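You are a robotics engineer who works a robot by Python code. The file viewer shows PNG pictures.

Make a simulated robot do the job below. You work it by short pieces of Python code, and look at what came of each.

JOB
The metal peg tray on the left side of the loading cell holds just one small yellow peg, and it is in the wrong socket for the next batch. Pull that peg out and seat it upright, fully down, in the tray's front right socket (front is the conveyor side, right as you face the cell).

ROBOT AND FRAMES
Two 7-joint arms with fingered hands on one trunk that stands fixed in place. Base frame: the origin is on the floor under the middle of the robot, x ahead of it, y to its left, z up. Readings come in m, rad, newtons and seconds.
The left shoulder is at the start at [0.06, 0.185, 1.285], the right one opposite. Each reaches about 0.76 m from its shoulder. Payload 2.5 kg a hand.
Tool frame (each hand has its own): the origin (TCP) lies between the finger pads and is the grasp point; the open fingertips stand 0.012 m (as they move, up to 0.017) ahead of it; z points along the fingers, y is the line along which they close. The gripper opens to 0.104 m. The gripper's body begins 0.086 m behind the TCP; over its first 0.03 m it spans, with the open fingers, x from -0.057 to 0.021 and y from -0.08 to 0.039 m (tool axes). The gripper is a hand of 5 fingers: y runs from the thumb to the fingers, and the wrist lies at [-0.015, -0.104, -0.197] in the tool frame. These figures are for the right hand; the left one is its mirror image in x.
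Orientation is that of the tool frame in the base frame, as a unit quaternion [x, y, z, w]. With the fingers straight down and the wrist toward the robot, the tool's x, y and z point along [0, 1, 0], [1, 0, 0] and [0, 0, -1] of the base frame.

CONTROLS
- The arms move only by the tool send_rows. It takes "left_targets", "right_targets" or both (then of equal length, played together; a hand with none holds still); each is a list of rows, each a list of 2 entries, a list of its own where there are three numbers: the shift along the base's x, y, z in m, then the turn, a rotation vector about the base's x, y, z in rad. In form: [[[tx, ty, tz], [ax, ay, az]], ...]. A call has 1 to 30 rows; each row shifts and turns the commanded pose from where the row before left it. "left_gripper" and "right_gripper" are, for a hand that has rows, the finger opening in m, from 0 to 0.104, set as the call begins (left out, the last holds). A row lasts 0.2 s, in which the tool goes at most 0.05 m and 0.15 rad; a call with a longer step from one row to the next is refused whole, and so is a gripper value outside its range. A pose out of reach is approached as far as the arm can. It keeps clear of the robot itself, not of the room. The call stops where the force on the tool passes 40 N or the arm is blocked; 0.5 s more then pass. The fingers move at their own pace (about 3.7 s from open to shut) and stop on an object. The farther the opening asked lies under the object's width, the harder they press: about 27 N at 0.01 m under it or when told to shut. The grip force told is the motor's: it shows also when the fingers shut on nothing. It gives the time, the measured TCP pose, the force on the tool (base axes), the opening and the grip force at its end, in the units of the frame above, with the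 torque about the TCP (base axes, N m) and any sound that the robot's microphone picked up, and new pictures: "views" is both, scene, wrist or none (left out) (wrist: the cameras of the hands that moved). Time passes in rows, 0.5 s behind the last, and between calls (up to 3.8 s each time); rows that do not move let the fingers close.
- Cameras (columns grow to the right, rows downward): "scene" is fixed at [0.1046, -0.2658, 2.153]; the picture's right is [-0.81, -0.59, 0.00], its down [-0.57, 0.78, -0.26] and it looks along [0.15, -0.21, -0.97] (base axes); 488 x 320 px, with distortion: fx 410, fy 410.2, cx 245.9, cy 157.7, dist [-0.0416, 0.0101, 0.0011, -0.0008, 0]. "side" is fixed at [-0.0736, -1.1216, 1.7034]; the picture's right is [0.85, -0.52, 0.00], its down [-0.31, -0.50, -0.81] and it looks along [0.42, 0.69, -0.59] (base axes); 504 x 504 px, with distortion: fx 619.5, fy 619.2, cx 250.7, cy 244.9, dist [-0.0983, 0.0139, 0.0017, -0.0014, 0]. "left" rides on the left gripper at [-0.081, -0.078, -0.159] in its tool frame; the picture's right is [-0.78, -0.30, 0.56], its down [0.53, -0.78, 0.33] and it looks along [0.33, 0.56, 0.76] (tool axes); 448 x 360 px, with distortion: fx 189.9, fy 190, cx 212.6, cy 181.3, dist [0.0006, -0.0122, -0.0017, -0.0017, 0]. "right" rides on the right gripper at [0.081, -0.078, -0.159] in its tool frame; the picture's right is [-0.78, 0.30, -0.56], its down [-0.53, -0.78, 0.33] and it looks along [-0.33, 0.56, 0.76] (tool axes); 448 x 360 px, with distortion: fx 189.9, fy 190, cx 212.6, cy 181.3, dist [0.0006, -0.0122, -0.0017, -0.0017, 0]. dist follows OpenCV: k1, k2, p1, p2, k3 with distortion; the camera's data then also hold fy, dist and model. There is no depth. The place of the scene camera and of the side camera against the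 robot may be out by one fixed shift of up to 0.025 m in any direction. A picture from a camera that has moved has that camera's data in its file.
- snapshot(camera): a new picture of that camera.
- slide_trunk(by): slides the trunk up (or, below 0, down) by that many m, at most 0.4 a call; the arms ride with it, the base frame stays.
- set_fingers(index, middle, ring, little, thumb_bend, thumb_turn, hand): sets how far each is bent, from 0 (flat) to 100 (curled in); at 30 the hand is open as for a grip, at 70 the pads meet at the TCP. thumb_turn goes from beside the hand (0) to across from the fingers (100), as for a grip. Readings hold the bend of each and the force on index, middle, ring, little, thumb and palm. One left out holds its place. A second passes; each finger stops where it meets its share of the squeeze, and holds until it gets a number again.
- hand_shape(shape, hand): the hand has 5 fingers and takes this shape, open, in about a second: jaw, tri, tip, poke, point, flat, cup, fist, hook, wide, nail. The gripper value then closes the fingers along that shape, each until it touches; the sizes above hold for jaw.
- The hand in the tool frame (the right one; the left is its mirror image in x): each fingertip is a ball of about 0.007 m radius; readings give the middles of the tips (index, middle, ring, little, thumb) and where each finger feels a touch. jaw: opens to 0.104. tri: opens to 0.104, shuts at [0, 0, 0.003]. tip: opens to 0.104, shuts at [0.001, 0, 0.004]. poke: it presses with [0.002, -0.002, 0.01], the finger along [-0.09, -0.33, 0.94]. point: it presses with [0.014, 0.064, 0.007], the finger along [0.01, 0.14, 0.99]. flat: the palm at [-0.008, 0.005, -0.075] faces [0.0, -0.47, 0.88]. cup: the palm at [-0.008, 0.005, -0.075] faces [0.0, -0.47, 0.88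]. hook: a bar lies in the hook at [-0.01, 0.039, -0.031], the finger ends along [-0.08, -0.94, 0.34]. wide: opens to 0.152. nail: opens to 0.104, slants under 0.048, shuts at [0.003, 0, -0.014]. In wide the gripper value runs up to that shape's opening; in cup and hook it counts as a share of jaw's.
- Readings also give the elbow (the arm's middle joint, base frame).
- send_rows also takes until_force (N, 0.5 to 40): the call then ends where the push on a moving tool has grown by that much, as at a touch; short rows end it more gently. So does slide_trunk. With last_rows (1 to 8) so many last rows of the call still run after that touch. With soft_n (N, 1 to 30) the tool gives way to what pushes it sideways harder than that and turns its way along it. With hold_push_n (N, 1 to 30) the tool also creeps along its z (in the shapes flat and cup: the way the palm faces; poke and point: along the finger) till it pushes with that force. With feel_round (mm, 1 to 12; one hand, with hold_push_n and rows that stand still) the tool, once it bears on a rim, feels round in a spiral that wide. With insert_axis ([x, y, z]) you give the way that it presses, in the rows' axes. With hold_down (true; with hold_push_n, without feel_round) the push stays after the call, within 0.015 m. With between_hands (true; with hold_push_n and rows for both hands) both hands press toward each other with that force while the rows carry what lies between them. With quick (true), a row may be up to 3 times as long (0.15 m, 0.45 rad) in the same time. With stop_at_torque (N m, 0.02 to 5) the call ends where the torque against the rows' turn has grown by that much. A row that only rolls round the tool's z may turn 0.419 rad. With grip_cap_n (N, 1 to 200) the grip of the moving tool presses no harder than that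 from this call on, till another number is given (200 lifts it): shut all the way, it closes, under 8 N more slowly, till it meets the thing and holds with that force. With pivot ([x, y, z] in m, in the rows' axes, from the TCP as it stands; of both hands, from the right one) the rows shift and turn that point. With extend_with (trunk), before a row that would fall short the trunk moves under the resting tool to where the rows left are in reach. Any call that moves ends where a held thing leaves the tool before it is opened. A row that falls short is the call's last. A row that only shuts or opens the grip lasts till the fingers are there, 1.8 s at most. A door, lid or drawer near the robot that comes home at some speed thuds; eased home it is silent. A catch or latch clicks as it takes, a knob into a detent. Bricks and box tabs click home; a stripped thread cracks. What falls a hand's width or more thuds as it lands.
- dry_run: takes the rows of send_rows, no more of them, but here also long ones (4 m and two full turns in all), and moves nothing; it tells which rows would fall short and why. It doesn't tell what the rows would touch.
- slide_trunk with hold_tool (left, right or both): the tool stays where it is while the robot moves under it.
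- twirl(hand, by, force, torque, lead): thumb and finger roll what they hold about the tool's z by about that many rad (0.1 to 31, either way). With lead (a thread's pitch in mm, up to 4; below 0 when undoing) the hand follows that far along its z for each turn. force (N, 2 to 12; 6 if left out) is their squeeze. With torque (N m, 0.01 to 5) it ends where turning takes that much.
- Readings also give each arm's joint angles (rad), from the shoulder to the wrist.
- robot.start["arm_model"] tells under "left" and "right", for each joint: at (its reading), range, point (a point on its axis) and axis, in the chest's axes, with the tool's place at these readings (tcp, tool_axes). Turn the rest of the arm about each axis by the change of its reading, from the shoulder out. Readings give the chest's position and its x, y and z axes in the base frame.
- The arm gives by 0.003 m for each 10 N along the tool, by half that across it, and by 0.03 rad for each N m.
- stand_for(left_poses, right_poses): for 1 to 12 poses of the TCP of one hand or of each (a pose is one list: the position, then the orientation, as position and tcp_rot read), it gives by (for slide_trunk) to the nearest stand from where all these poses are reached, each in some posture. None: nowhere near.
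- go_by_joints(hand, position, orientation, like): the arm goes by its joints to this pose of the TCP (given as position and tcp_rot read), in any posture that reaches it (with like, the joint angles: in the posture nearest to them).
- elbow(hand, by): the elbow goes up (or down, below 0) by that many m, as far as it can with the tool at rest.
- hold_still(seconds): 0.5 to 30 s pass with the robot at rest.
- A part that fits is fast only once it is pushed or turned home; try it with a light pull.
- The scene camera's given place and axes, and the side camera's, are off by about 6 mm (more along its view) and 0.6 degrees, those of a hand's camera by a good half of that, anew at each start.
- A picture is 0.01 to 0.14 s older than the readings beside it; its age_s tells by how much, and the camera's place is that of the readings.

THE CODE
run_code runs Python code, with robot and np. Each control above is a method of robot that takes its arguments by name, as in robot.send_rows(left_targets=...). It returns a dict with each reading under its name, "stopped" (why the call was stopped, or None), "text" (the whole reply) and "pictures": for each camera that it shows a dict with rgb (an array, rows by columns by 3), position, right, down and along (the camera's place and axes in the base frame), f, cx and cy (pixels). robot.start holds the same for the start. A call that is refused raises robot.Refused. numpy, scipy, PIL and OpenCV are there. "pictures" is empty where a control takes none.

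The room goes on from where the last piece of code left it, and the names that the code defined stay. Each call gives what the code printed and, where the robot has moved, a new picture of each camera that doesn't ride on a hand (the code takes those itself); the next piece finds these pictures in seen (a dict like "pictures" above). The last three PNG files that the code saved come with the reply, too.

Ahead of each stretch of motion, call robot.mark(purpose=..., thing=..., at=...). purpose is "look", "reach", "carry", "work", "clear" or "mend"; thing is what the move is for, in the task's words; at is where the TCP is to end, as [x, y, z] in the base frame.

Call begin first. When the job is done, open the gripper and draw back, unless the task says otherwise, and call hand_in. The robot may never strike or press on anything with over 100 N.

Request:
begin()

```text
The code runs in /workdir/runs/start0.
clock: 0.0
left_position: [0.5279, -0.0636, 1.2271]
left_tcp_rot: [0.707, 0.707, 0.0, 0.0]
left_ft_force: [0.4, 0.2, -0.7]
left_moment: [0.02, 0.03, 0.0]
left_grip_width: 0.1036
left_grip_force: 0.0
left_shape: jaw
left_bend: [30.0, 30.0, 30.0, 30.0, 30.0, 97.0]
left_finger forces: [0.0, 0.0, 0.0, 0.0, 0.1, 0.0]
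left_fingertips: [[-0.0061, 0.0578, 0.0031], [0.0109, 0.0587, 0.0042], [0.0271, 0.0595, -0.0004], [0.0431, 0.0572, -0.019], [-0.0003, -0.0588, 0.0019]]
left_joint angles: [1.499, -0.094, -0.88, 1.244, 0.6, -1.864, 0.911]
left_elbow: [0.3278, 0.1463, 1.2772]
right_position: [0.3429, -0.3702, 1.0992]
right_tcp_rot: [0.707, 0.707, 0.001, -0.001]
right_ft_force: [1.0, -0.1, -0.7]
right_moment: [0.02, -0.01, -0.01]
right_grip_width: 0.1035
right_grip_force: 0.0
right_shape: jaw
right_bend: [30.0, 30.0, 30.0, 30.0, 30.0, 97.0]
right_finger forces: [0.0, 0.1, 0.0, 0.0, 0.0, 0.0]
right_fingertips: [[0.0069, 0.0583, 0.0032], [-0.0106, 0.0587, 0.0046], [-0.0274, 0.0584, 0.0006], [-0.0437, 0.0563, -0.0191], [0.0004, -0.0594, 0.0016]]
right_joint angles: [-0.405, 1.002, 0.831, 2.232, 1.178, -1.518, 0.204]
right_elbow: [0.0207, -0.4199, 1.1583]
trunk travel left (down, up): [-0.68, 0.26]
chest position: [0.0005, -0.0001, 1.2857]
chest axes: [[1.0, 0.0, 0.0], [0.0, 1.0, 0.0], [0.0, 0.0, 1.0]]
at 0 s; pictures: scene, side
```

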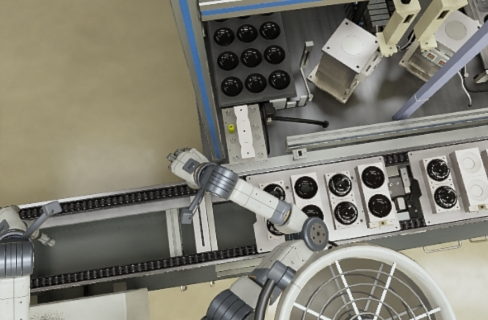

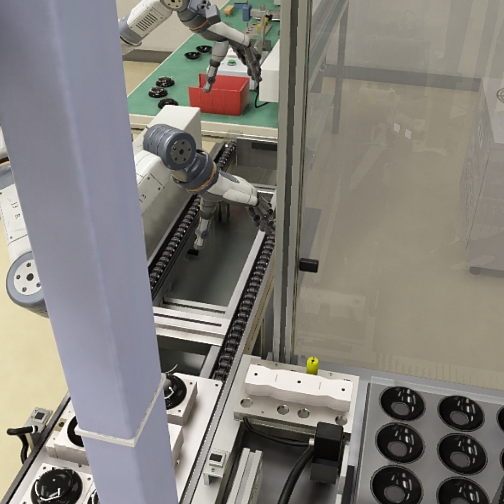

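```python
import cv2, numpy as np
from PIL import Image
np.set_printoptions(precision=4, suppress=True)
print(robot.start.keys())
P={}
for c in ['scene','side','left','right']:
    r=robot.snapshot(camera=c)
    P[c]=r['pictures'][c]
    print(c,{k:v for k,v in P[c].items() if k!='rgb'})
def crop(p,box,s,name):
    im=Image.fromarray(p['rgb'] if isinstance(p,dict) else p).crop(box)
    im=im.resize((im.width*s,im.height*s),Image.BICUBIC); im.save(name)
crop(P['scene'],(190,70,320,190),8,'a.png')
crop(P['side'],(210,330,390,480),6,'b.png')
crop(P['right'],(0,0,448,360),2,'c.png')
print(robot.start['arm_model'])
```

```text
dict_keys(['stopped', 'text', 'clock', 'left_position', 'left_tcp_rot', 'left_ft_force', 'left_moment', 'left_grip_width', 'left_grip_force', 'left_shape', 'left_bend', 'left_finger forces', 'left_fingertips', 'left_joint angles', 'left_elbow', 'right_position', 'right_tcp_rot', 'right_ft_force', 'right_moment', 'right_grip_width', 'right_grip_force', 'right_shape', 'right_bend', 'right_finger forces', 'right_fingertips', 'right_joint angles', 'right_elbow', 'trunk travel left (down, up)', 'chest position', 'chest axes', 'pictures', 'arm_model'])
scene {'position': array([ 0.1046, -0.2658,  2.153 ]), 'right': array([-0.8053, -0.5929,  0.    ]), 'down': array([-0.5728,  0.7779, -0.2584]), 'along': array([ 0.1532, -0.2081, -0.966 ]), 'f': 410.0, 'cx': 245.9, 'cy': 157.7, 'fy': 410.2, 'dist': array([-0.0416,  0.0101,  0.0011, -0.0008,  0.    ]), 'model': 'radial', 'age_s': 0.018}
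side {'position': array([-0.0736, -1.1216,  1.7034]), 'right': array([ 0.8541, -0.52  ,  0.    ]), 'down': array([-0.3056, -0.502 , -0.8091]), 'along': array([ 0.4208,  0.6911, -0.5877]), 'f': 619.5, 'cx': 250.7, 'cy': 244.9, 'fy': 619.2, 'dist': array([-0.0983,  0.0139,  0.0017, -0.0014,  0.    ]), 'model': 'radial', 'age_s': 0.019}
left {'position': array([ 0.4491, -0.1464,  1.3864]), 'right': array([-0.295 , -0.7761, -0.5575]), 'down': array([-0.7762,  0.5348, -0.3339]), 'along': array([ 0.5572,  0.3342, -0.7601]), 'f': 189.9, 'cx': 212.6, 'cy': 181.3, 'fy': 190.0, 'dist': array([ 0.0006, -0.0122, -0.0017, -0.0017,  0.    ]), 'model': 'radial', 'age_s': 0.043}
right {'position': array([ 0.2641, -0.2895,  1.2579]), 'right': array([ 0.2946, -0.7755,  0.5583]), 'down': array([-0.7758, -0.5353, -0.334 ]), 'along': array([ 0.558 , -0.3347, -0.7594]), 'f': 189.9, 'cx': 212.6, 'cy': 181.3, 'fy': 190.0, 'dist': array([ 0.0006, -0.0122, -0.0017, -0.0017,  0.    ]), 'model': 'radial', 'age_s': 0.035}
{'left': {'at': [1.49941, -0.09372, -0.87947, 1.24372, 0.60109, -1.86454, 0.91159], 'range': [[-1.15192, 2.96706], [-0.40143, 2.56563], [-2.56563, 2.56563], [0.03491, 2.51327], [-2.86234, 2.86234], [-2.00713, 2.00713], [-3.00197, 3.00197]], 'point': [[0.06, 0.1262, 0.0], [0.06, 0.185, 0.0], [0.1404, 0.1774, -0.0058], [0.3276, 0.1444, -0.0064], [0.371, 0.0846, 0.0368], [0.423, -0.0491, 0.1401], [0.4561, -0.0491, 0.0961]], 'axis': [[0.0, -1.0, 0.0], [0.0714, 0.0, 0.9975], [-0.9931, 0.0935, 0.071], [-0.1145, -0.6347, -0.7642], [-0.2941, 0.7565, -0.5842], [-0.6311, -0.6127, -0.4757], [-0.6019, -0.0001, 0.7986]], 'slides': [False, False, False, False, False, False, False], 'tcp': [0.5275, -0.0641, -0.0572], 'tool_axes': [[-0.0003, 1.0, -0.0001], [1.0, 0.0003, 0.0001], [0.0001, -0.0001,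 -1.0]]}, 'right': {'at': [-0.40457, 1.00095, 0.83008, 2.23263, 1.1788, -1.51756, 0.20508], 'range': [[-1.15192, 2.96706], [-0.40143, 2.56563], [-2.56563, 2.56563], [0.03491, 2.51327], [-2.86234, 2.86234], [-2.00713, 2.00713], [-3.00197, 3.00197]], 'point': [[0.06, -0.1262, 0.0], [0.06, -0.185, 0.0], [0.0428, -0.2532, -0.0402], [0.02, -0.4203, -0.1278], [0.0949, -0.4216, -0.0864], [0.2386, -0.3856, 0.0101], [0.2717, -0.3856, -0.0338]], 'axis': [[0.0, -1.0, 0.0], [-0.9193, 0.0, 0.3936], [-0.2123, -0.842, -0.4959], [-0.4548, -0.364, 0.8128], [0.8128, 0.2034, 0.5459], [0.1627, -0.979, 0.1226], [0.6018, 0.0, -0.7987]], 'slides': [False, False, False, False, False, False, False], 'tcp': [0.343, -0.3706, -0.1872], 'tool_axes': [[-0.0001, 1.0, -0.0001], [1.0, 0.0001, -0.0001], [-0.0001, -0.0001, -1.0]]}}
at 0 s; pictures: a.png, b.png, c.png
```

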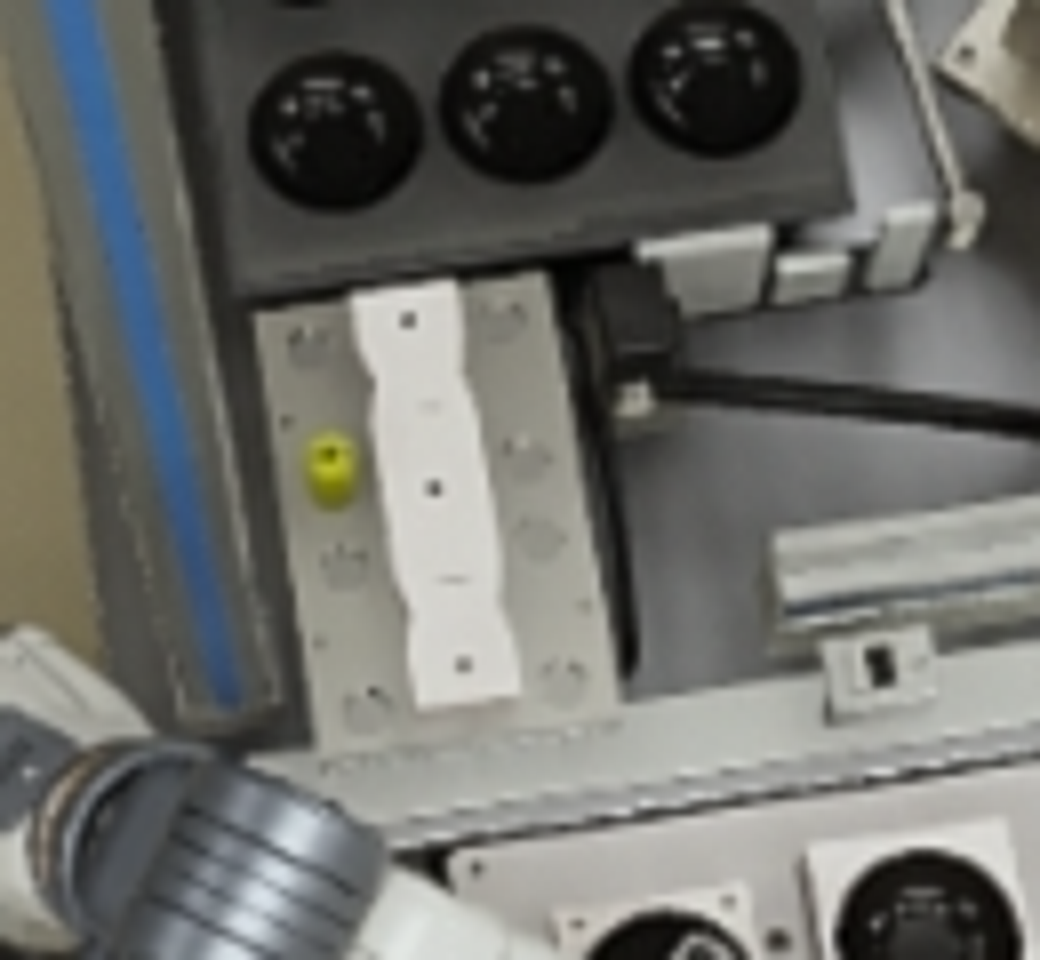

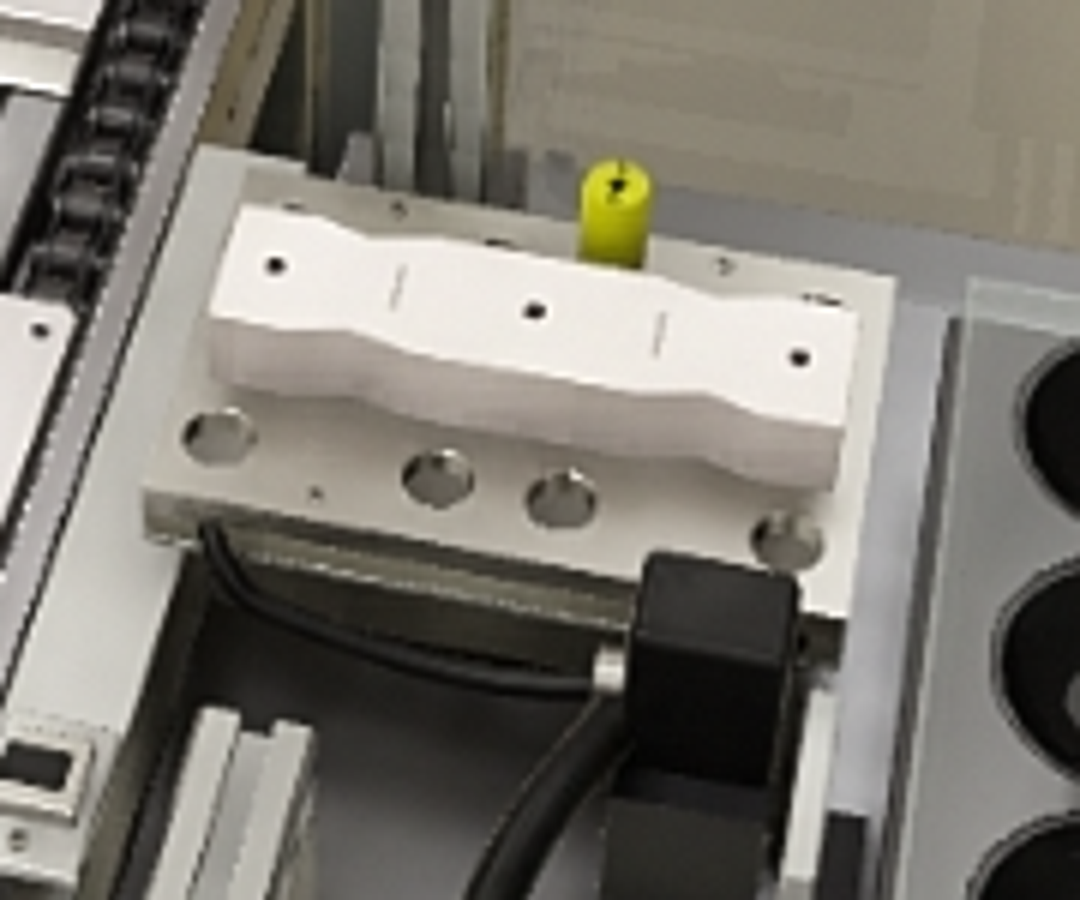

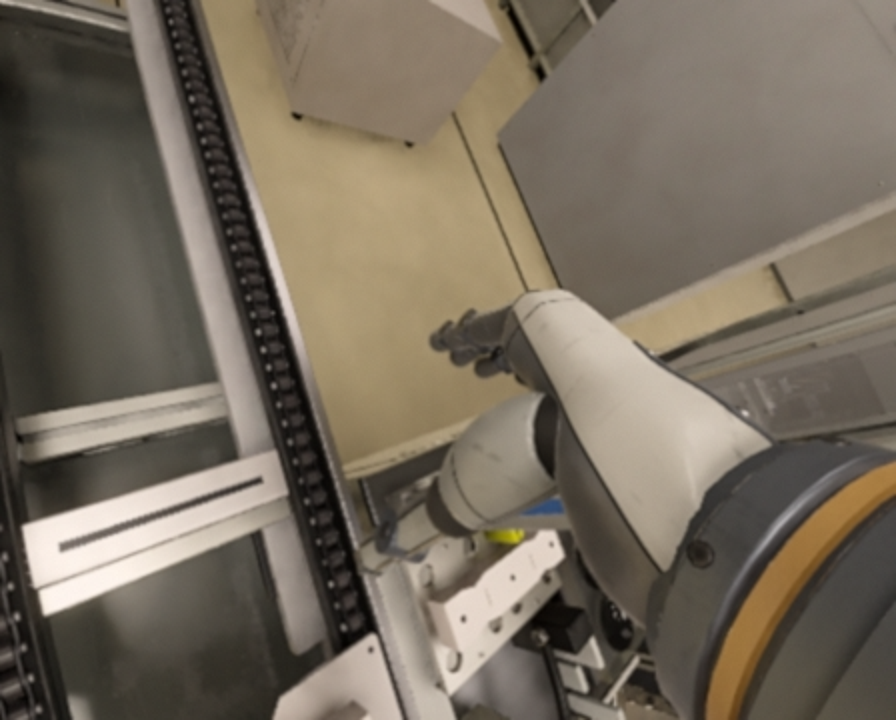

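```python
def K(p): return np.array([[p['f'],0,p['cx']],[0,p['fy'],p['cy']],[0,0,1.]])
def Rm(p): return np.array([p['right'],p['down'],p['along']])
def ray(p,uv):
    n=cv2.undistortPoints(np.array([[uv]],float),K(p),np.array(p['dist']))[0,0]
    d=Rm(p).T@np.array([n[0],n[1],1]); return np.array(p['position']),d/np.linalg.norm(d)
def proj(p,X):
    X=np.atleast_2d(np.array(X,float)); Xc=(Rm(p)@(X-p['position']).T).T
    return cv2.projectPoints(Xc,np.zeros(3),np.zeros(3),K(p),np.array(p['dist']))[0][:,0]
def tri(obs):
    A=np.zeros((3,3));b=np.zeros(3)
    for p,uv in obs:
        o,d=ray(p,uv);M=np.eye(3)-np.outer(d,d);A+=M;b+=M@o
    X=np.linalg.solve(A,b)
    return X,[np.round(proj(p,X)[0]-uv,1) for p,uv in obs]
def onz(p,uv,z):
    o,d=ray(p,uv);return o+d*(z-o[2])/d[2]
a=lambda x,y:(190+(x+.5)/8-.5,70+(y+.5)/8-.5)
b=lambda x,y:(210+(x+.5)/6-.5,330+(y+.5)/6-.5)
F={'pegtop':(a(331,455),b(617,185)),'ribF':(a(463,665),b(275,265)),'ribM':(a(434,488),b(534,311)),'ribB':(a(407,320),b(799,358)),
'R1':(a(561,680),b(218,436)),'R2':(a(539,536),b(438,478)),'R3':(a(526,457),b(561,499)),'R4':(a(502,319),b(787,541)),
'trayBL':(a(255,315),b(893,278)),'trayBR':(a(548,271),b(846,617)),'ribFL':(a(418,708),b(244,205)),'ribFR':(a(520,693),b(210,316)),'ribBL':(a(353,293),b(858,312)),'ribBR':(a(456,280),b(841,426))}
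for k,(u,v) in F.items(): print(k,*tri([(P['scene'],u),(P['side'],v)]))
crop(P['right'],(170,220,320,360),7,'a.png')
crop(P['left'],(0,0,448,360),2,'b.png')
crop(P['scene'],(0,0,488,320),3,'c.png')
```

```text
pegtop [ 0.3846 -0.5735  0.9593] [array([1. , 1.6]), array([ 3.3, -1.2])]
ribF [ 0.2962 -0.5394  0.946 ] [array([1.1, 1.5]), array([ 3.3, -1.1])]
ribM [ 0.347  -0.5897  0.9463] [array([1.1, 1.6]), array([ 3.6, -1.3])]
ribB [ 0.3975 -0.6395  0.9456] [array([0.9, 1.6]), array([ 3.4, -1.3])]
R1 [ 0.2651 -0.563   0.9193] [array([1.3, 1.7]), array([ 4. , -1.4])]
R2 [ 0.307  -0.6055  0.9195] [array([1.1, 1.6]), array([ 3.8, -1.3])]
R3 [ 0.3304 -0.6288  0.9202] [array([1.1, 1.7]), array([ 3.8, -1.4])]
R4 [ 0.373  -0.6706  0.9194] [array([1. , 1.6]), array([ 3.7, -1.4])]
trayBL [ 0.4546 -0.6133  0.9187] [array([0.9, 1.6]), array([ 3.2, -1.3])]
trayBR [ 0.3703 -0.6981  0.9201] [array([0.9, 1.6]), array([ 3.6, -1.4])]
ribFL [ 0.3003 -0.5158  0.9455] [array([1. , 1.4]), array([ 3.1, -1. ])]
ribFR [ 0.2727 -0.5441  0.9437] [array([1. , 1.4]), array([ 3.2, -1.1])]
ribBL [ 0.4209 -0.6356  0.9462] [array([1. , 1.7]), array([ 3.5, -1.4])]
ribBR [ 0.3918 -0.6642  0.9467] [array([0.9, 1.5]), array([ 3.4, -1.3])]
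at 0 s; pictures: a.png, b.png, c.png
```

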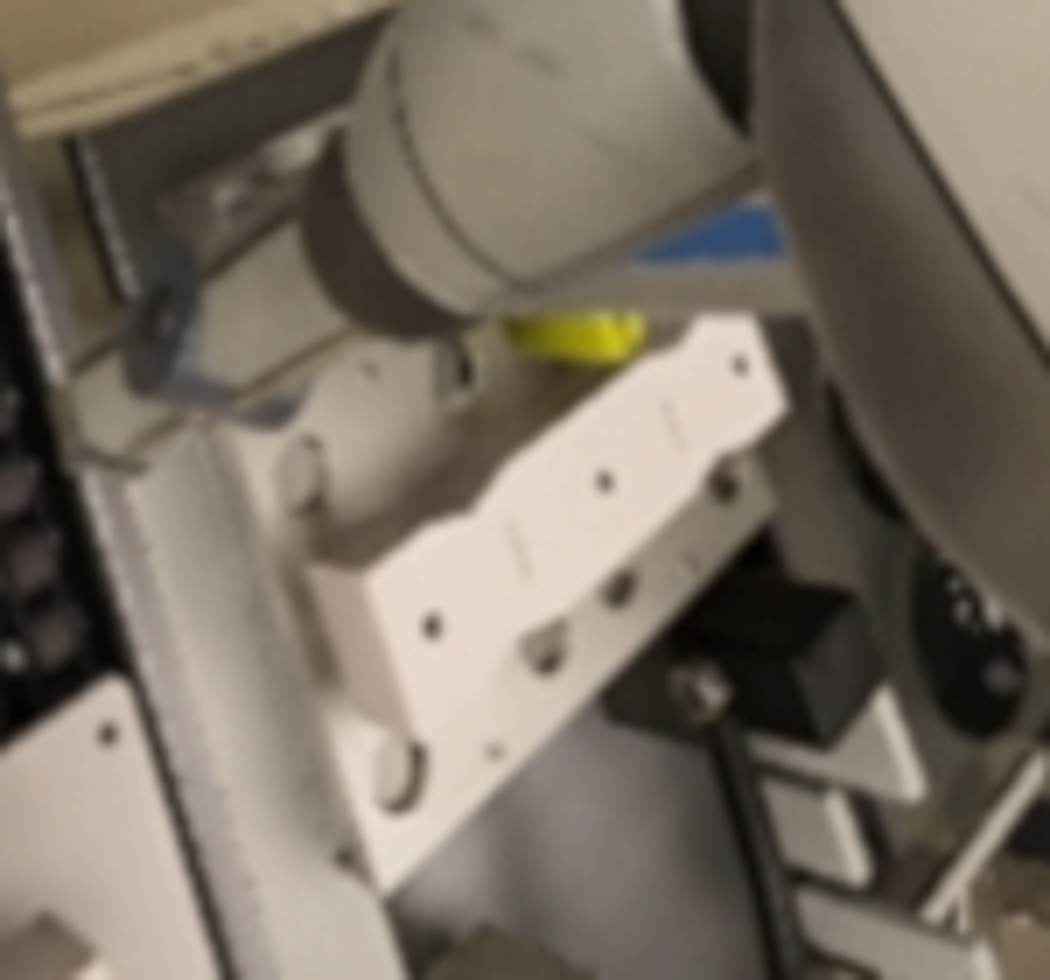

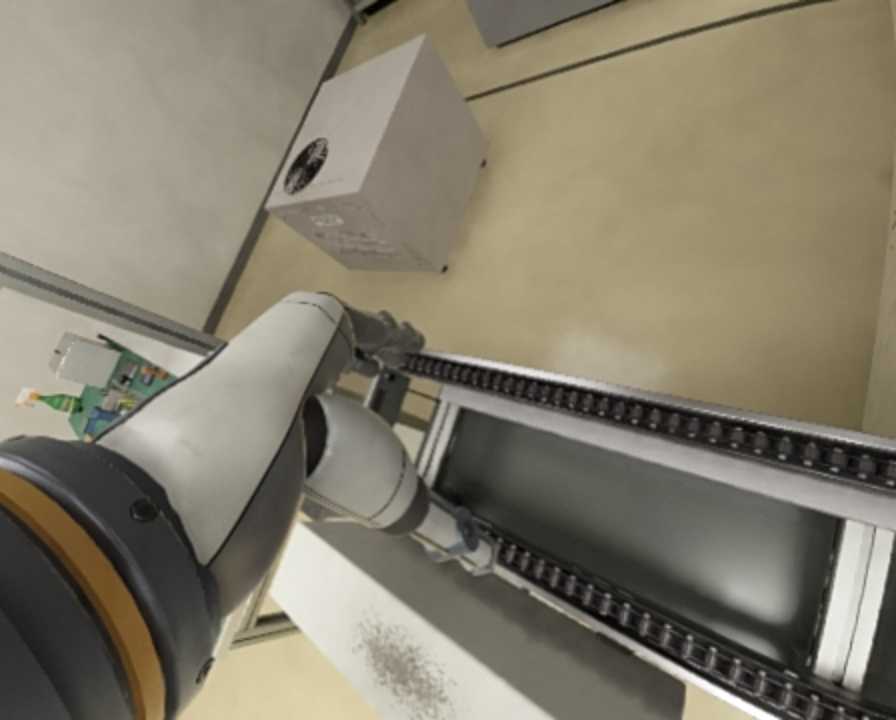

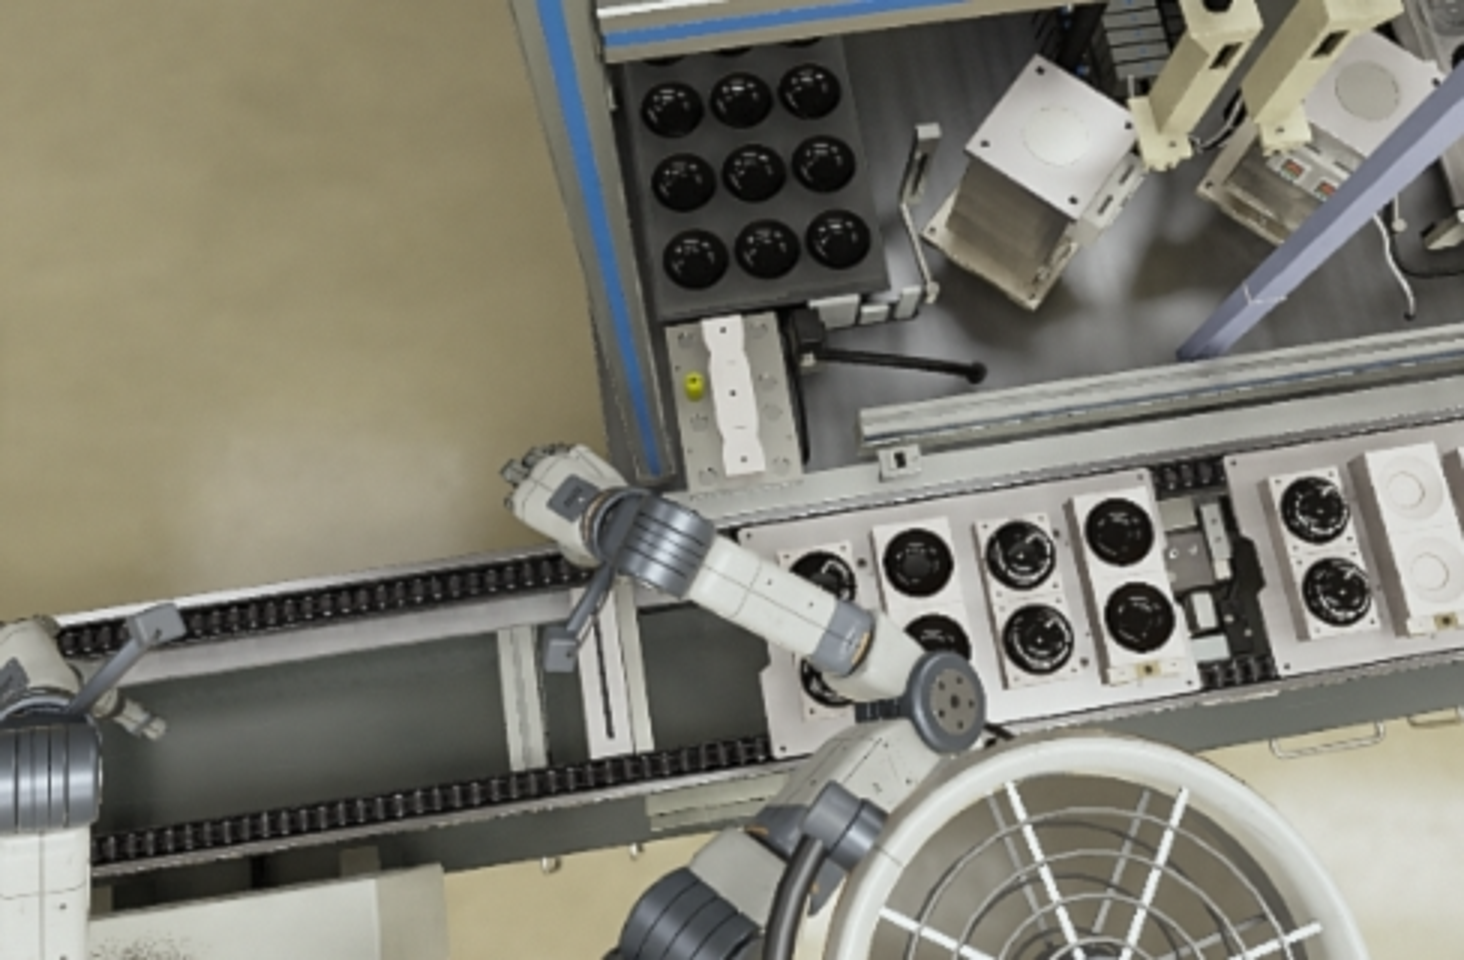

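```python
c=lambda x,y:(170+(x+.5)/7-.5,220+(y+.5)/7-.5)
G={'ribF':c(432,626),'ribM':c(603,482),'ribB':c(740,365),'R1':c(397,772),'R2':c(545,646),'pegtop':c(632,330),'ribFL':c(368,576),'ribFR':c(420,737),'ribBR':c(787,405),'ribBL':c(750,315)}
X0={k:tri([(P['scene'],u),(P['side'],v)])[0] for k,(u,v) in F.items()}
for k in G:
    print(k,proj(P['right'],X0[k])[0]-G[k], tri([(P['right'],G[k]),(P['side'],F[k][1])]), tri([(P['right'],G[k]),(P['scene'],F[k][0])])[0])
from scipy.optimize import least_squares
s=least_squares(lambda t:np.concatenate([proj(P['right'],X0[k]+t)[0]-G[k] for k in G]),np.zeros(3));print(s.x,s.fun)
crop(P['side'],(0,0,504,504),2,'a.png')
crop(P['side'],(130,100,340,400),4,'b.png')
crop(P['scene'],(150,0,270,200),6,'c.png')
from scipy.spatial.transform import Rotation as Rot
st=robot.start
R0=Rot.from_quat(st['right_tcp_rot']);p0=np.array(st['right_position'])
tips=p0+R0.apply(st['right_fingertips']);print(proj(P['side'],tips),proj(P['scene'],tips))
RL=Rot.from_quat(st['left_tcp_rot']);pL=np.array(st['left_position'])
tipsL=pL+RL.apply(st['left_fingertips']);print(proj(P['side'],tipsL),proj(P['scene'],tipsL))
```

```text
ribF [-2.531  -8.7069] (array([ 0.2858, -0.544 ,  0.9529]), [array([ 0.4, -0.7]), array([-0.7,  0.3])]) [ 0.2911 -0.5355  0.9652]
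ribM [-2.1338 -8.2438] (array([ 0.335 , -0.5936,  0.9527]), [array([ 0.5, -0.9]), array([-1. ,  0.6])]) [ 0.3411 -0.5886  0.9582]
ribB [-2.5842 -7.385 ] (array([ 0.3846, -0.6436,  0.9526]), [array([ 0.5, -0.8]), array([-1. ,  0.7])]) [ 0.3912 -0.6401  0.9551]
R1 [-1.2211 -8.8425] (array([ 0.2544, -0.566 ,  0.9251]), [array([ 0.4, -0.8]), array([-0.8,  0.3])]) [ 0.2612 -0.5581  0.9382]
R2 [-1.3747 -9.0275] (array([ 0.2948, -0.6087,  0.9257]), [array([ 0.7, -1.2]), array([-1.4,  0.7])]) [ 0.3011 -0.6021  0.9344]
pegtop [-3.9881 -8.3681] (array([ 0.3714, -0.5798,  0.9683]), [array([ 0.4, -0.6]), array([-0.7,  0.5])]) [ 0.3771 -0.5729  0.9746]
ribFL [-2.9697 -8.5087] (array([ 0.2902, -0.5211,  0.953 ]), [array([ 0.3, -0.5]), array([-0.5,  0.2])]) [ 0.2949 -0.5117  0.9675]
ribFR [-3.0549 -8.8587] (array([ 0.2629, -0.5489,  0.9511]), [array([ 0.3, -0.5]), array([-0.5,  0.2])]) [ 0.2684 -0.5391  0.9653]
ribBR [-2.045  -6.4524] (array([ 0.3804, -0.6672,  0.9524]), [array([ 0.4, -0.6]), array([-0.8,  0.6])]) [ 0.3869 -0.6651  0.9538]
ribBL [ -3.6925 -11.1303] (array([ 0.4019, -0.6427,  0.9568]), [array([ 1.2, -1.8]), array([-2.3,  1.8])]) [ 0.4094 -0.6358  0.9604]
[-0.0115 -0.0149 -0.0048] [ 0.3816  0.6434  0.2877  0.1752 -0.5204  0.2483  1.6136 -0.0078  1.0572
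 -0.8745 -1.6014  0.0951  0.0657  1.0649 -0.0513  0.587  -0.0511  1.0536
 -1.6756 -3.6203]
[[257.1204 225.2336]
 [262.6526 230.7199]
 [267.7897 233.6588]
 [272.2076 229.1739]
 [198.82   247.0891]] [[177.6452 168.0435]
 [181.7294 162.9399]
 [185.536  157.7103]
 [188.98   151.3831]
 [214.2832 191.995 ]]
[[258.3426  81.7757]
 [254.4453  79.664 ]
 [250.7784  75.1691]
 [245.9404  64.7366]
 [207.7591  91.3818]] [[ 26.1979 208.8849]
 [ 21.0492 214.6698]
 [ 14.8119 219.9384]
 [  6.0317 225.4211]
 [ 61.2416 241.8323]]
at 0 s; pictures: a.png, b.png, c.png
```

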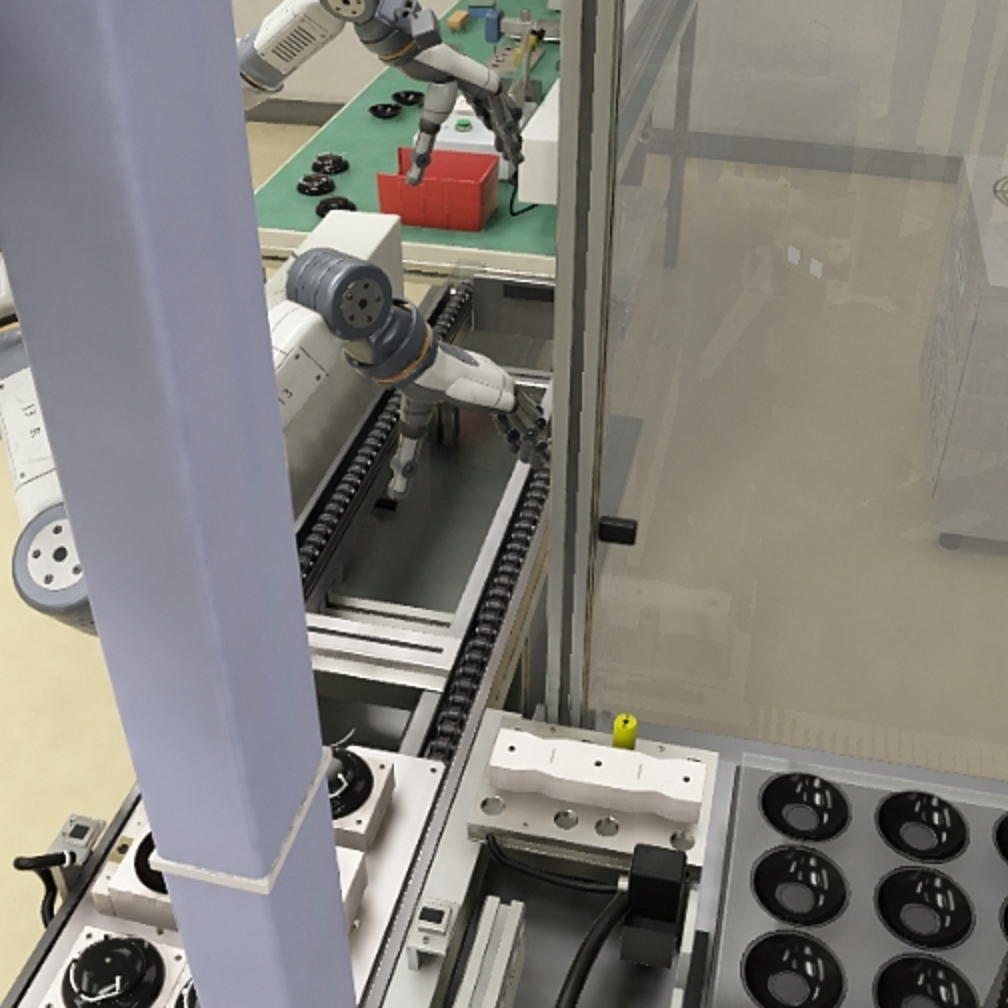

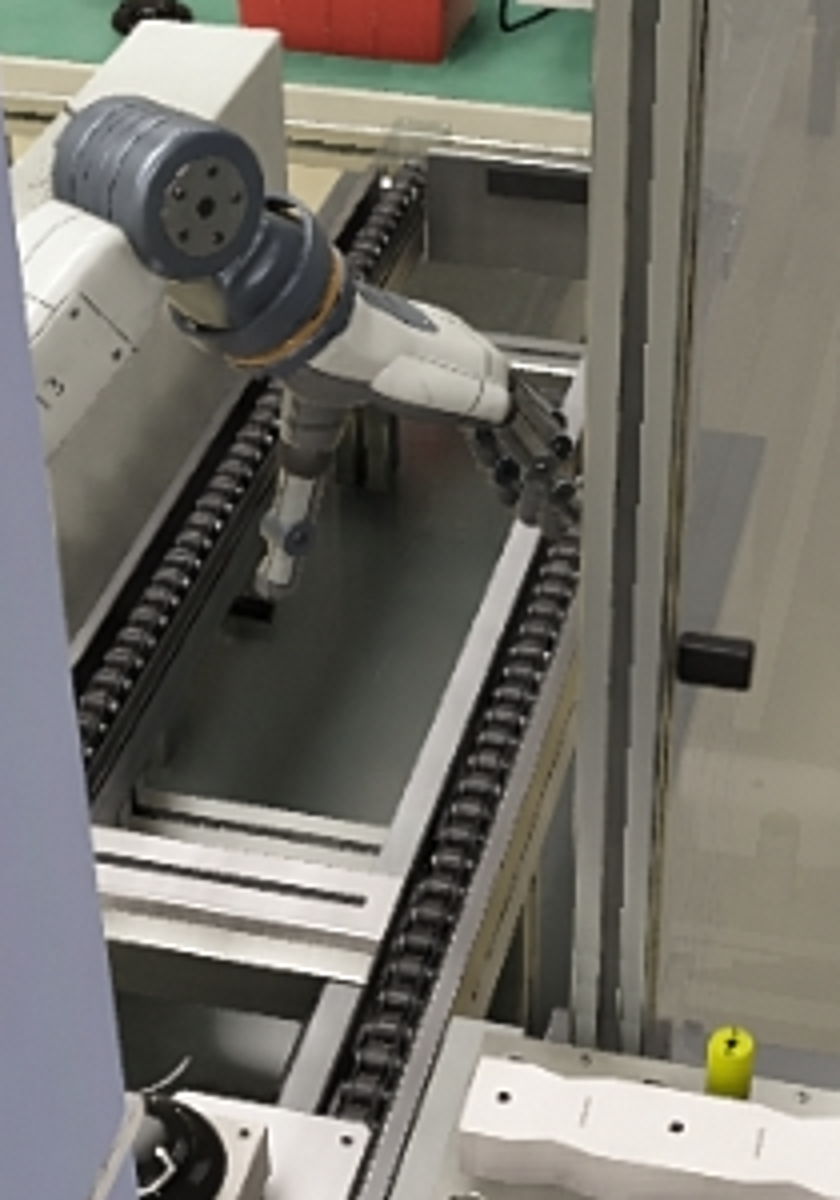

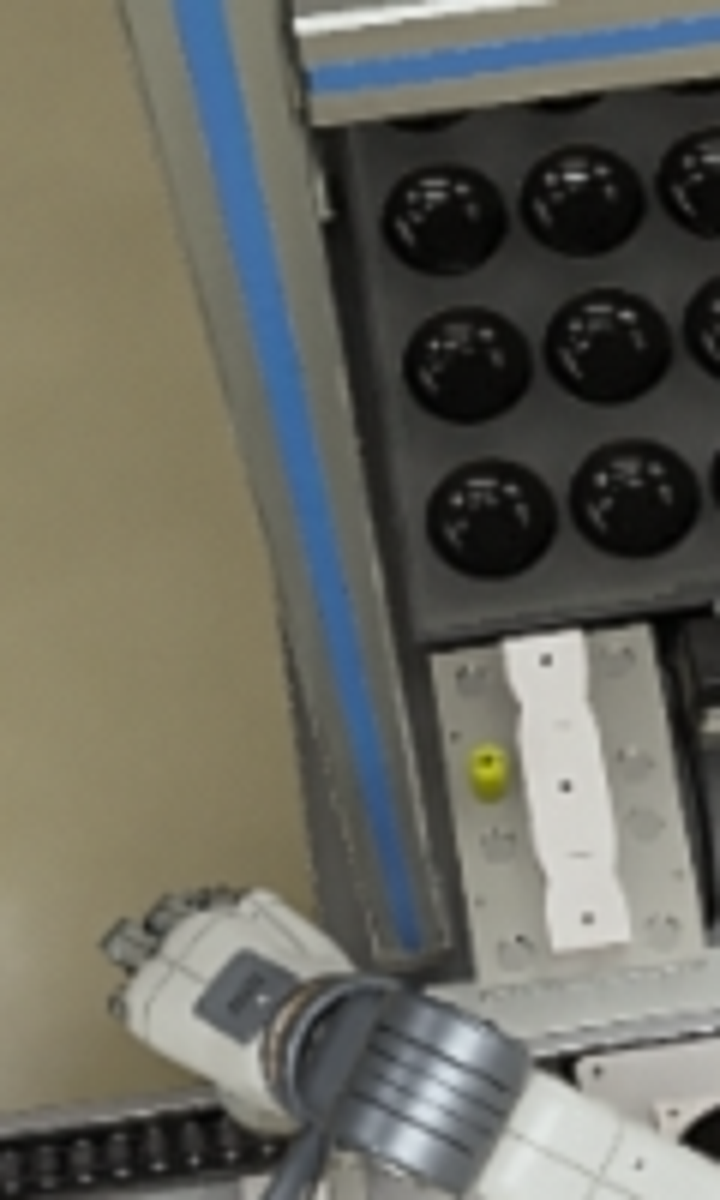

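```python
from PIL import ImageDraw
def cropm(p,box,s,pts=(),r=3):
    im=Image.fromarray(p['rgb']).crop(box); im=im.resize((im.width*s,im.height*s),Image.BICUBIC)
    d=ImageDraw.Draw(im)
    for u,v in pts:
        x=(u+.5-box[0])*s-.5;y=(v+.5-box[1])*s-.5
        d.ellipse([x-r,y-r,x+r,y+r],outline=(255,0,0))
    return im
def hcat(ims):
    W=sum(i.width for i in ims);H=max(i.height for i in ims);o=Image.new('RGB',(W,H));x=0
    for i in ims:o.paste(i,(x,0));x+=i.width
    return o
def avg(cam,n=6):
    ps=[robot.snapshot(camera=cam)['pictures'][cam] for _ in range(n)]
    p=dict(ps[0]);p['rgb']=np.clip(np.mean([q['rgb'].astype(float) for q in ps],0)+.5,0,255).astype(np.uint8);return p
for k in P:P[k]=avg(k)
hcat([cropm(P['side'],(185,225,215,260),14,proj(P['side'],tips)),cropm(P['side'],(195,70,225,105),14,proj(P['side'],tipsL)),cropm(P['scene'],(35,225,70,260),14,proj(P['scene'],tipsL))]).save('a.png')
cropm(P['right'],(160,130,300,310),6,proj(P['right'],tips)).save('b.png')
cropm(P['right'],(290,100,448,300),5).save('c.png')
print(proj(P['right'],tips))
```

```text
[[218.7306 170.4522]
 [229.106  178.625 ]
 [241.2263 185.0756]
 [262.1457 188.4881]
 [186.9413 278.1021]]
at 0 s; pictures: a.png, b.png, c.png
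```

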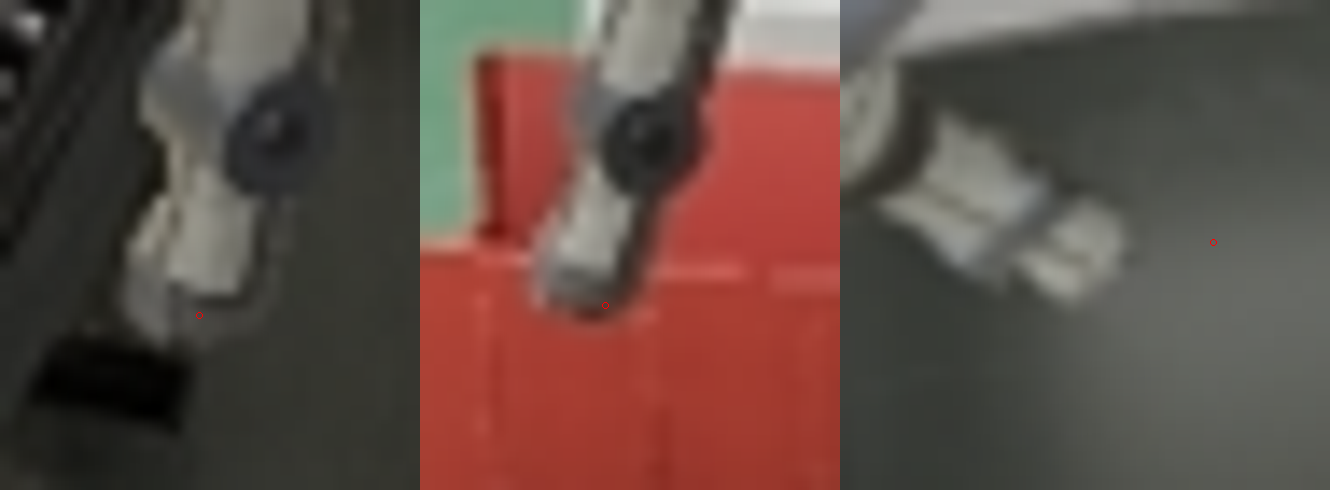

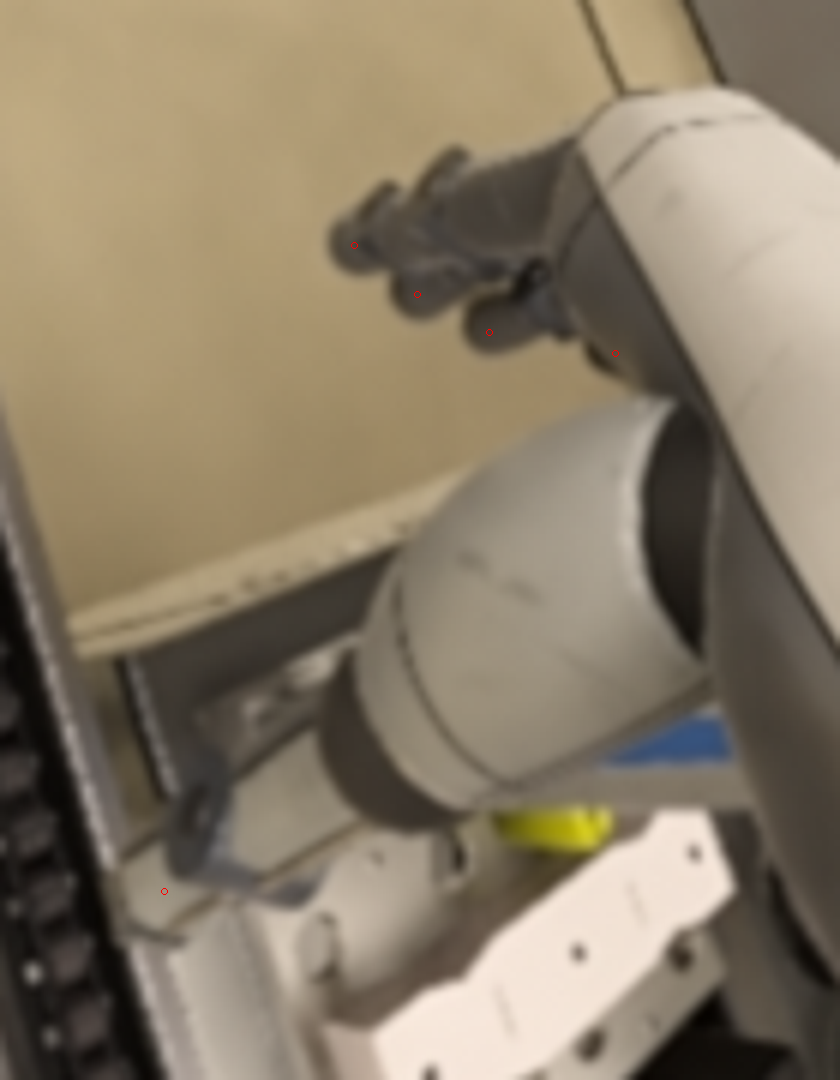

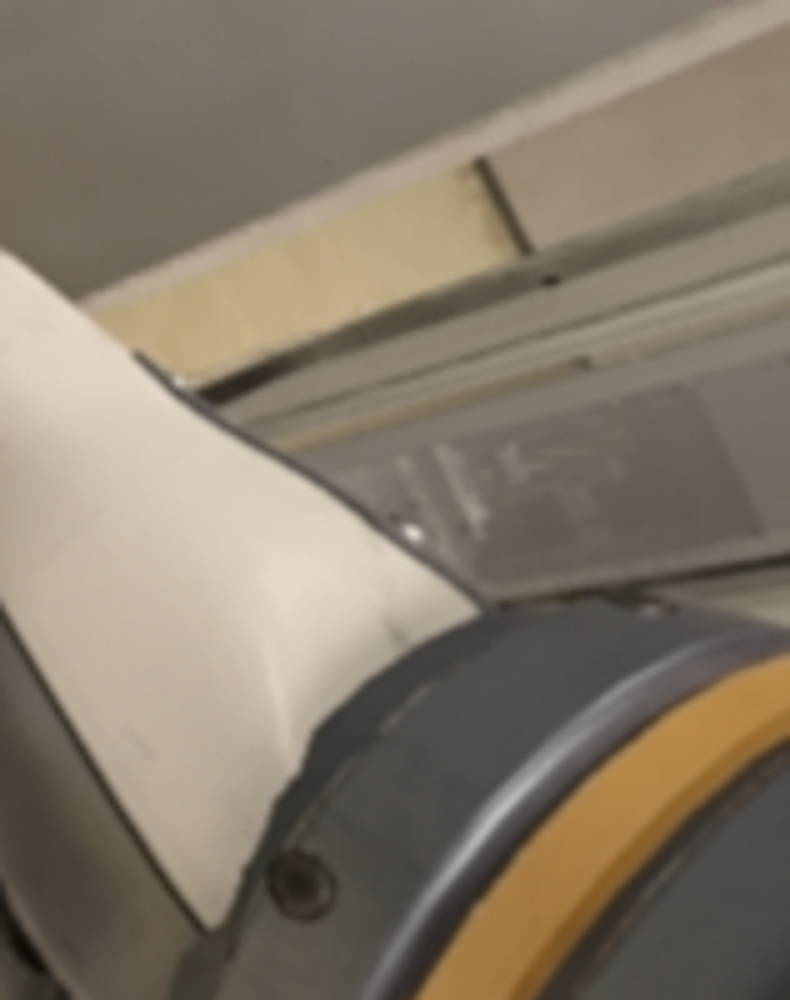

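```python
def corr(p,x):
    # x: shift (camera axes), rotation (camera axes)
    R=Rm(p);q=dict(p);q['position']=np.array(p['position'])+R.T@x[:3]
    R2=Rot.from_rotvec(x[3:6]).as_matrix()@R;q['right'],q['down'],q['along']=R2;return q
def px(box,s,x,y,x0=0): return (box[0]+(x-x0+.5)/s-.5,box[1]+(y+.5)/s-.5)
OBS=[]  # (camname,pic,name,uv,sigma)
for k,(u,v) in F.items(): OBS+=[('scene',P['scene'],k,u,.4),('side',P['side'],k,v,.4)]
for k in G:
    if k!='ribBL':OBS.append(('right',P['right'],k,G[k],.5 if k in('ribF','ribM','ribB') else 1))
KN=[('side',P['side'],tips[4],px((185,225),14,195,280),1),('side',P['side'],tipsL[4],px((195,70),14,582,268,420),1),('scene',P['scene'],tipsL[4],px((35,225),14,1085,258,840),1.5)]
for i,xy in [(0,(358,243)),(1,(420,290)),(2,(493,322))]:KN.append(('right',P['right'],tips[i],px((160,130),6,*xy),.7))
def BA(verbose=True):
    names=sorted({o[2] for o in OBS});cams=['scene','side','right']
    x0=np.concatenate([np.zeros(18)]+[tri([(o[1],o[3]) for o in OBS if o[2]==n])[0] for n in names])
    sg=np.array([.013]*3+[.008]*3+[.013]*3+[.008]*3+[.0025]*3+[.005]*3)
    def f(x):
        C={c:x[6*i:6*i+6] for i,c in enumerate(cams)};X={n:x[18+3*i:21+3*i] for i,n in enumerate(names)}
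        r=[x[:18]/sg]
        for c,p,n,uv,s in OBS:r.append((proj(corr(p,C[c]),X[n])[0]-uv)/s)
        for c,p,Y,uv,s in KN:r.append((proj(corr(p,C[c]),Y)[0]-uv)/s)
        for grp in (['ribF','ribM','ribB'],['R1','R2','R3','R4','trayBL','trayBR']):
            z=np.array([X[n][2] for n in grp]);r.append((z-z.mean())/.0004)
        return np.concatenate(r)
    s=least_squares(f,x0,x_scale=.01);x=s.x
    cov=np.linalg.inv(s.jac.T@s.jac);sd=np.sqrt(np.diag(cov))
    C={c:x[6*i:6*i+6] for i,c in enumerate(cams)};X={n:x[18+3*i:21+3*i] for i,n in enumerate(names)}
    if verbose:
        print('cost',s.cost,len(s.fun)-len(x),C)
        for i,n in enumerate(names):print(n,X[n],sd[18+3*i:21+3*i])
    return C,X
C,X=BA()
Q={c:corr(P[c],C[c]) for c in C}
U=X['ribB']-X['ribF'];U[2]=0;U/=np.linalg.norm(U);V=np.array([-U[1],U[0],0]);print(U,np.degrees(np.arctan2(U[1],U[0])))
O=X['pegtop'].copy();O[2]=X['R1'][2]
def cell(Y):return np.array([(Y-O)@U,(Y-O)@V,Y[2]-O[2]])
for n in X:print(n,cell(X[n]))
# vertical edge planes
def vline(p,uv):
    o,d=ray(p,uv);return cell(o)[:2],np.array([d@U,d@V])
def inter(l1,l2):
    t=np.linalg.solve(np.array([l1[1],-l2[1]]).T,l2[0]-l1[0]);return l1[0]+t[0]*l1[1]
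sc=lambda x,y:px((150,0),6,x,y); sd_=lambda x,y:px((130,100),4,x,y)
for e in [(295,50),(368,500),(443,900),(120,10),(372,940)]:
    print(e,[inter(vline(Q['scene'],sc(*e)),vline(Q['side'],sd_(*g))) for g in [(586,400),(680,400),(695,400)]])
for z in (0,-.03,-.06,-.1):print(z,cell(onz(Q['scene'],sc(452,945),O[2]+z)),cell(onz(Q['scene'],sc(374,957),O[2]+z)))
```

```text
cost 8.023734934501954 53 {'scene': array([ 0.0112, -0.001 ,  0.011 ,  0.0049, -0.0051, -0.0059]), 'side': array([-0.0013,  0.0039, -0.0004,  0.0015, -0.0017, -0.0061]), 'right': array([-0.0007,  0.0011,  0.0003, -0.0002, -0.0007,  0.0017])}
R1 [ 0.2526 -0.5695  0.9225] [0.0015 0.0022 0.0026]
R2 [ 0.2938 -0.6121  0.9225] [0.0016 0.0024 0.0026]
R3 [ 0.3172 -0.635   0.9226] [0.0017 0.0025 0.0026]
R4 [ 0.3587 -0.677   0.9225] [0.0019 0.0028 0.0026]
pegtop [ 0.3707 -0.5819  0.963 ] [0.0016 0.0022 0.0024]
ribB [ 0.3833 -0.6468  0.9489] [0.0017 0.0025 0.0023]
ribBL [ 0.4063 -0.643   0.9491] [0.002  0.0026 0.0028]
ribBR [ 0.3781 -0.6708  0.9491] [0.0019 0.0027 0.0026]
ribF [ 0.2842 -0.5467  0.9489] [0.0014 0.002  0.0023]
ribFL [ 0.2885 -0.5236  0.9487] [0.0014 0.002  0.0025]
ribFR [ 0.261  -0.5513  0.947 ] [0.0015 0.0021 0.0025]
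ribM [ 0.3337 -0.5968  0.9489] [0.0015 0.0023 0.0023]
trayBL [ 0.4394 -0.6213  0.9225] [0.0021 0.0025 0.0026]
trayBR [ 0.3564 -0.7041  0.9226] [0.0019 0.0029 0.0026]
[ 0.7037 -0.7105  0.    ] -45.2786001726686
R1 [-0.0919 -0.0752  0.    ]
R2 [-0.0326 -0.0758  0.0001]
R3 [ 0.0001 -0.0754  0.0001]
R4 [ 0.0592 -0.0754  0.0001]
pegtop [0.     0.     0.0406]
ribB [ 0.055  -0.0367  0.0264]
ribBL [ 0.0685 -0.0177  0.0266]
ribBR [ 0.0684 -0.0573  0.0267]
ribF [-0.0858 -0.0367  0.0264]
ribFL [-0.0992 -0.0173  0.0262]
ribFR [-0.0989 -0.0564  0.0245]
ribM [-0.0154 -0.0368  0.0264]
trayBL [0.0764 0.0211 0.    ]
trayBR [ 0.0768 -0.0961  0.0001]
(295, 50) [array([-0.0722,  0.0319]), array([-0.0389,  0.0329]), array([-0.0337,  0.033 ])]
(368, 500) [array([-0.0726,  0.0339]), array([-0.0393,  0.0351]), array([-0.034 ,  0.0353])]
(443, 900) [array([-0.0725,  0.0332]), array([-0.0391,  0.0343]), array([-0.0339,  0.0345])]
(120, 10) [array([-0.0789,  0.0663]), array([-0.0446,  0.0709]), array([-0.0392,  0.0716])]
(372, 940) [array([-0.08  ,  0.0717]), array([-0.0455,  0.0769]), array([-0.04  ,  0.0777])]
0 [-0.0823  0.0324  0.    ] [-0.0825  0.0728  0.    ]
-0.03 [-0.0742  0.0327 -0.03  ] [-0.0745  0.0741 -0.03  ]
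-0.06 [-0.0662  0.033  -0.06  ] [-0.0664  0.0753 -0.06  ]
-0.1 [-0.0554  0.0333 -0.1   ] [-0.0557  0.077  -0.1   ]
at 0 s; pictures: none, as the robot has not moved
```

```python
def enh(im,lo=1,hi=99):
    A=np.array(im).astype(float);l,h=np.percentile(A,[lo,hi]);return Image.fromarray(np.clip((A-l)/(h-l)*255,0,255).astype(np.uint8))
enh(cropm(P['side'],(260,230,420,400),6)).save('a.png')
hcat([cropm(P['side'],(232,390,262,420),16),cropm(P['side'],(272,395,315,425),16),cropm(P['side'],(300,350,325,380),16)]).save('b.png')
hcat([enh(cropm(P['scene'],(160,0,230,170),6)),cropm(P['scene'],(160,140,250,235),9)]).save('c.png')
def onv(p,uv,v):
    o,d=ray(p,uv);t=(v-(o-O)@V)/(d@V);return cell(o+t*d)
for v in(.033,.053,.075):print(onv(Q['side'],(300,260),v),onv(Q['side'],(318,271),v))
print(cell(Q['scene']['position']),cell(Q['side']['position']),cell(p0))
```

```text
[-0.0339  0.033   0.2141] [-0.0057  0.033   0.1983]
[-0.0367  0.053   0.1987] [-0.0078  0.053   0.1824]
[-0.0399  0.075   0.1817] [-0.0101  0.075   0.165 ]
[-0.4096  0.0217  1.2202] [ 0.0702 -0.6983  0.778 ] [-0.1699  0.1292  0.1767]
at 0 s; pictures: a.png, b.png, c.png
```

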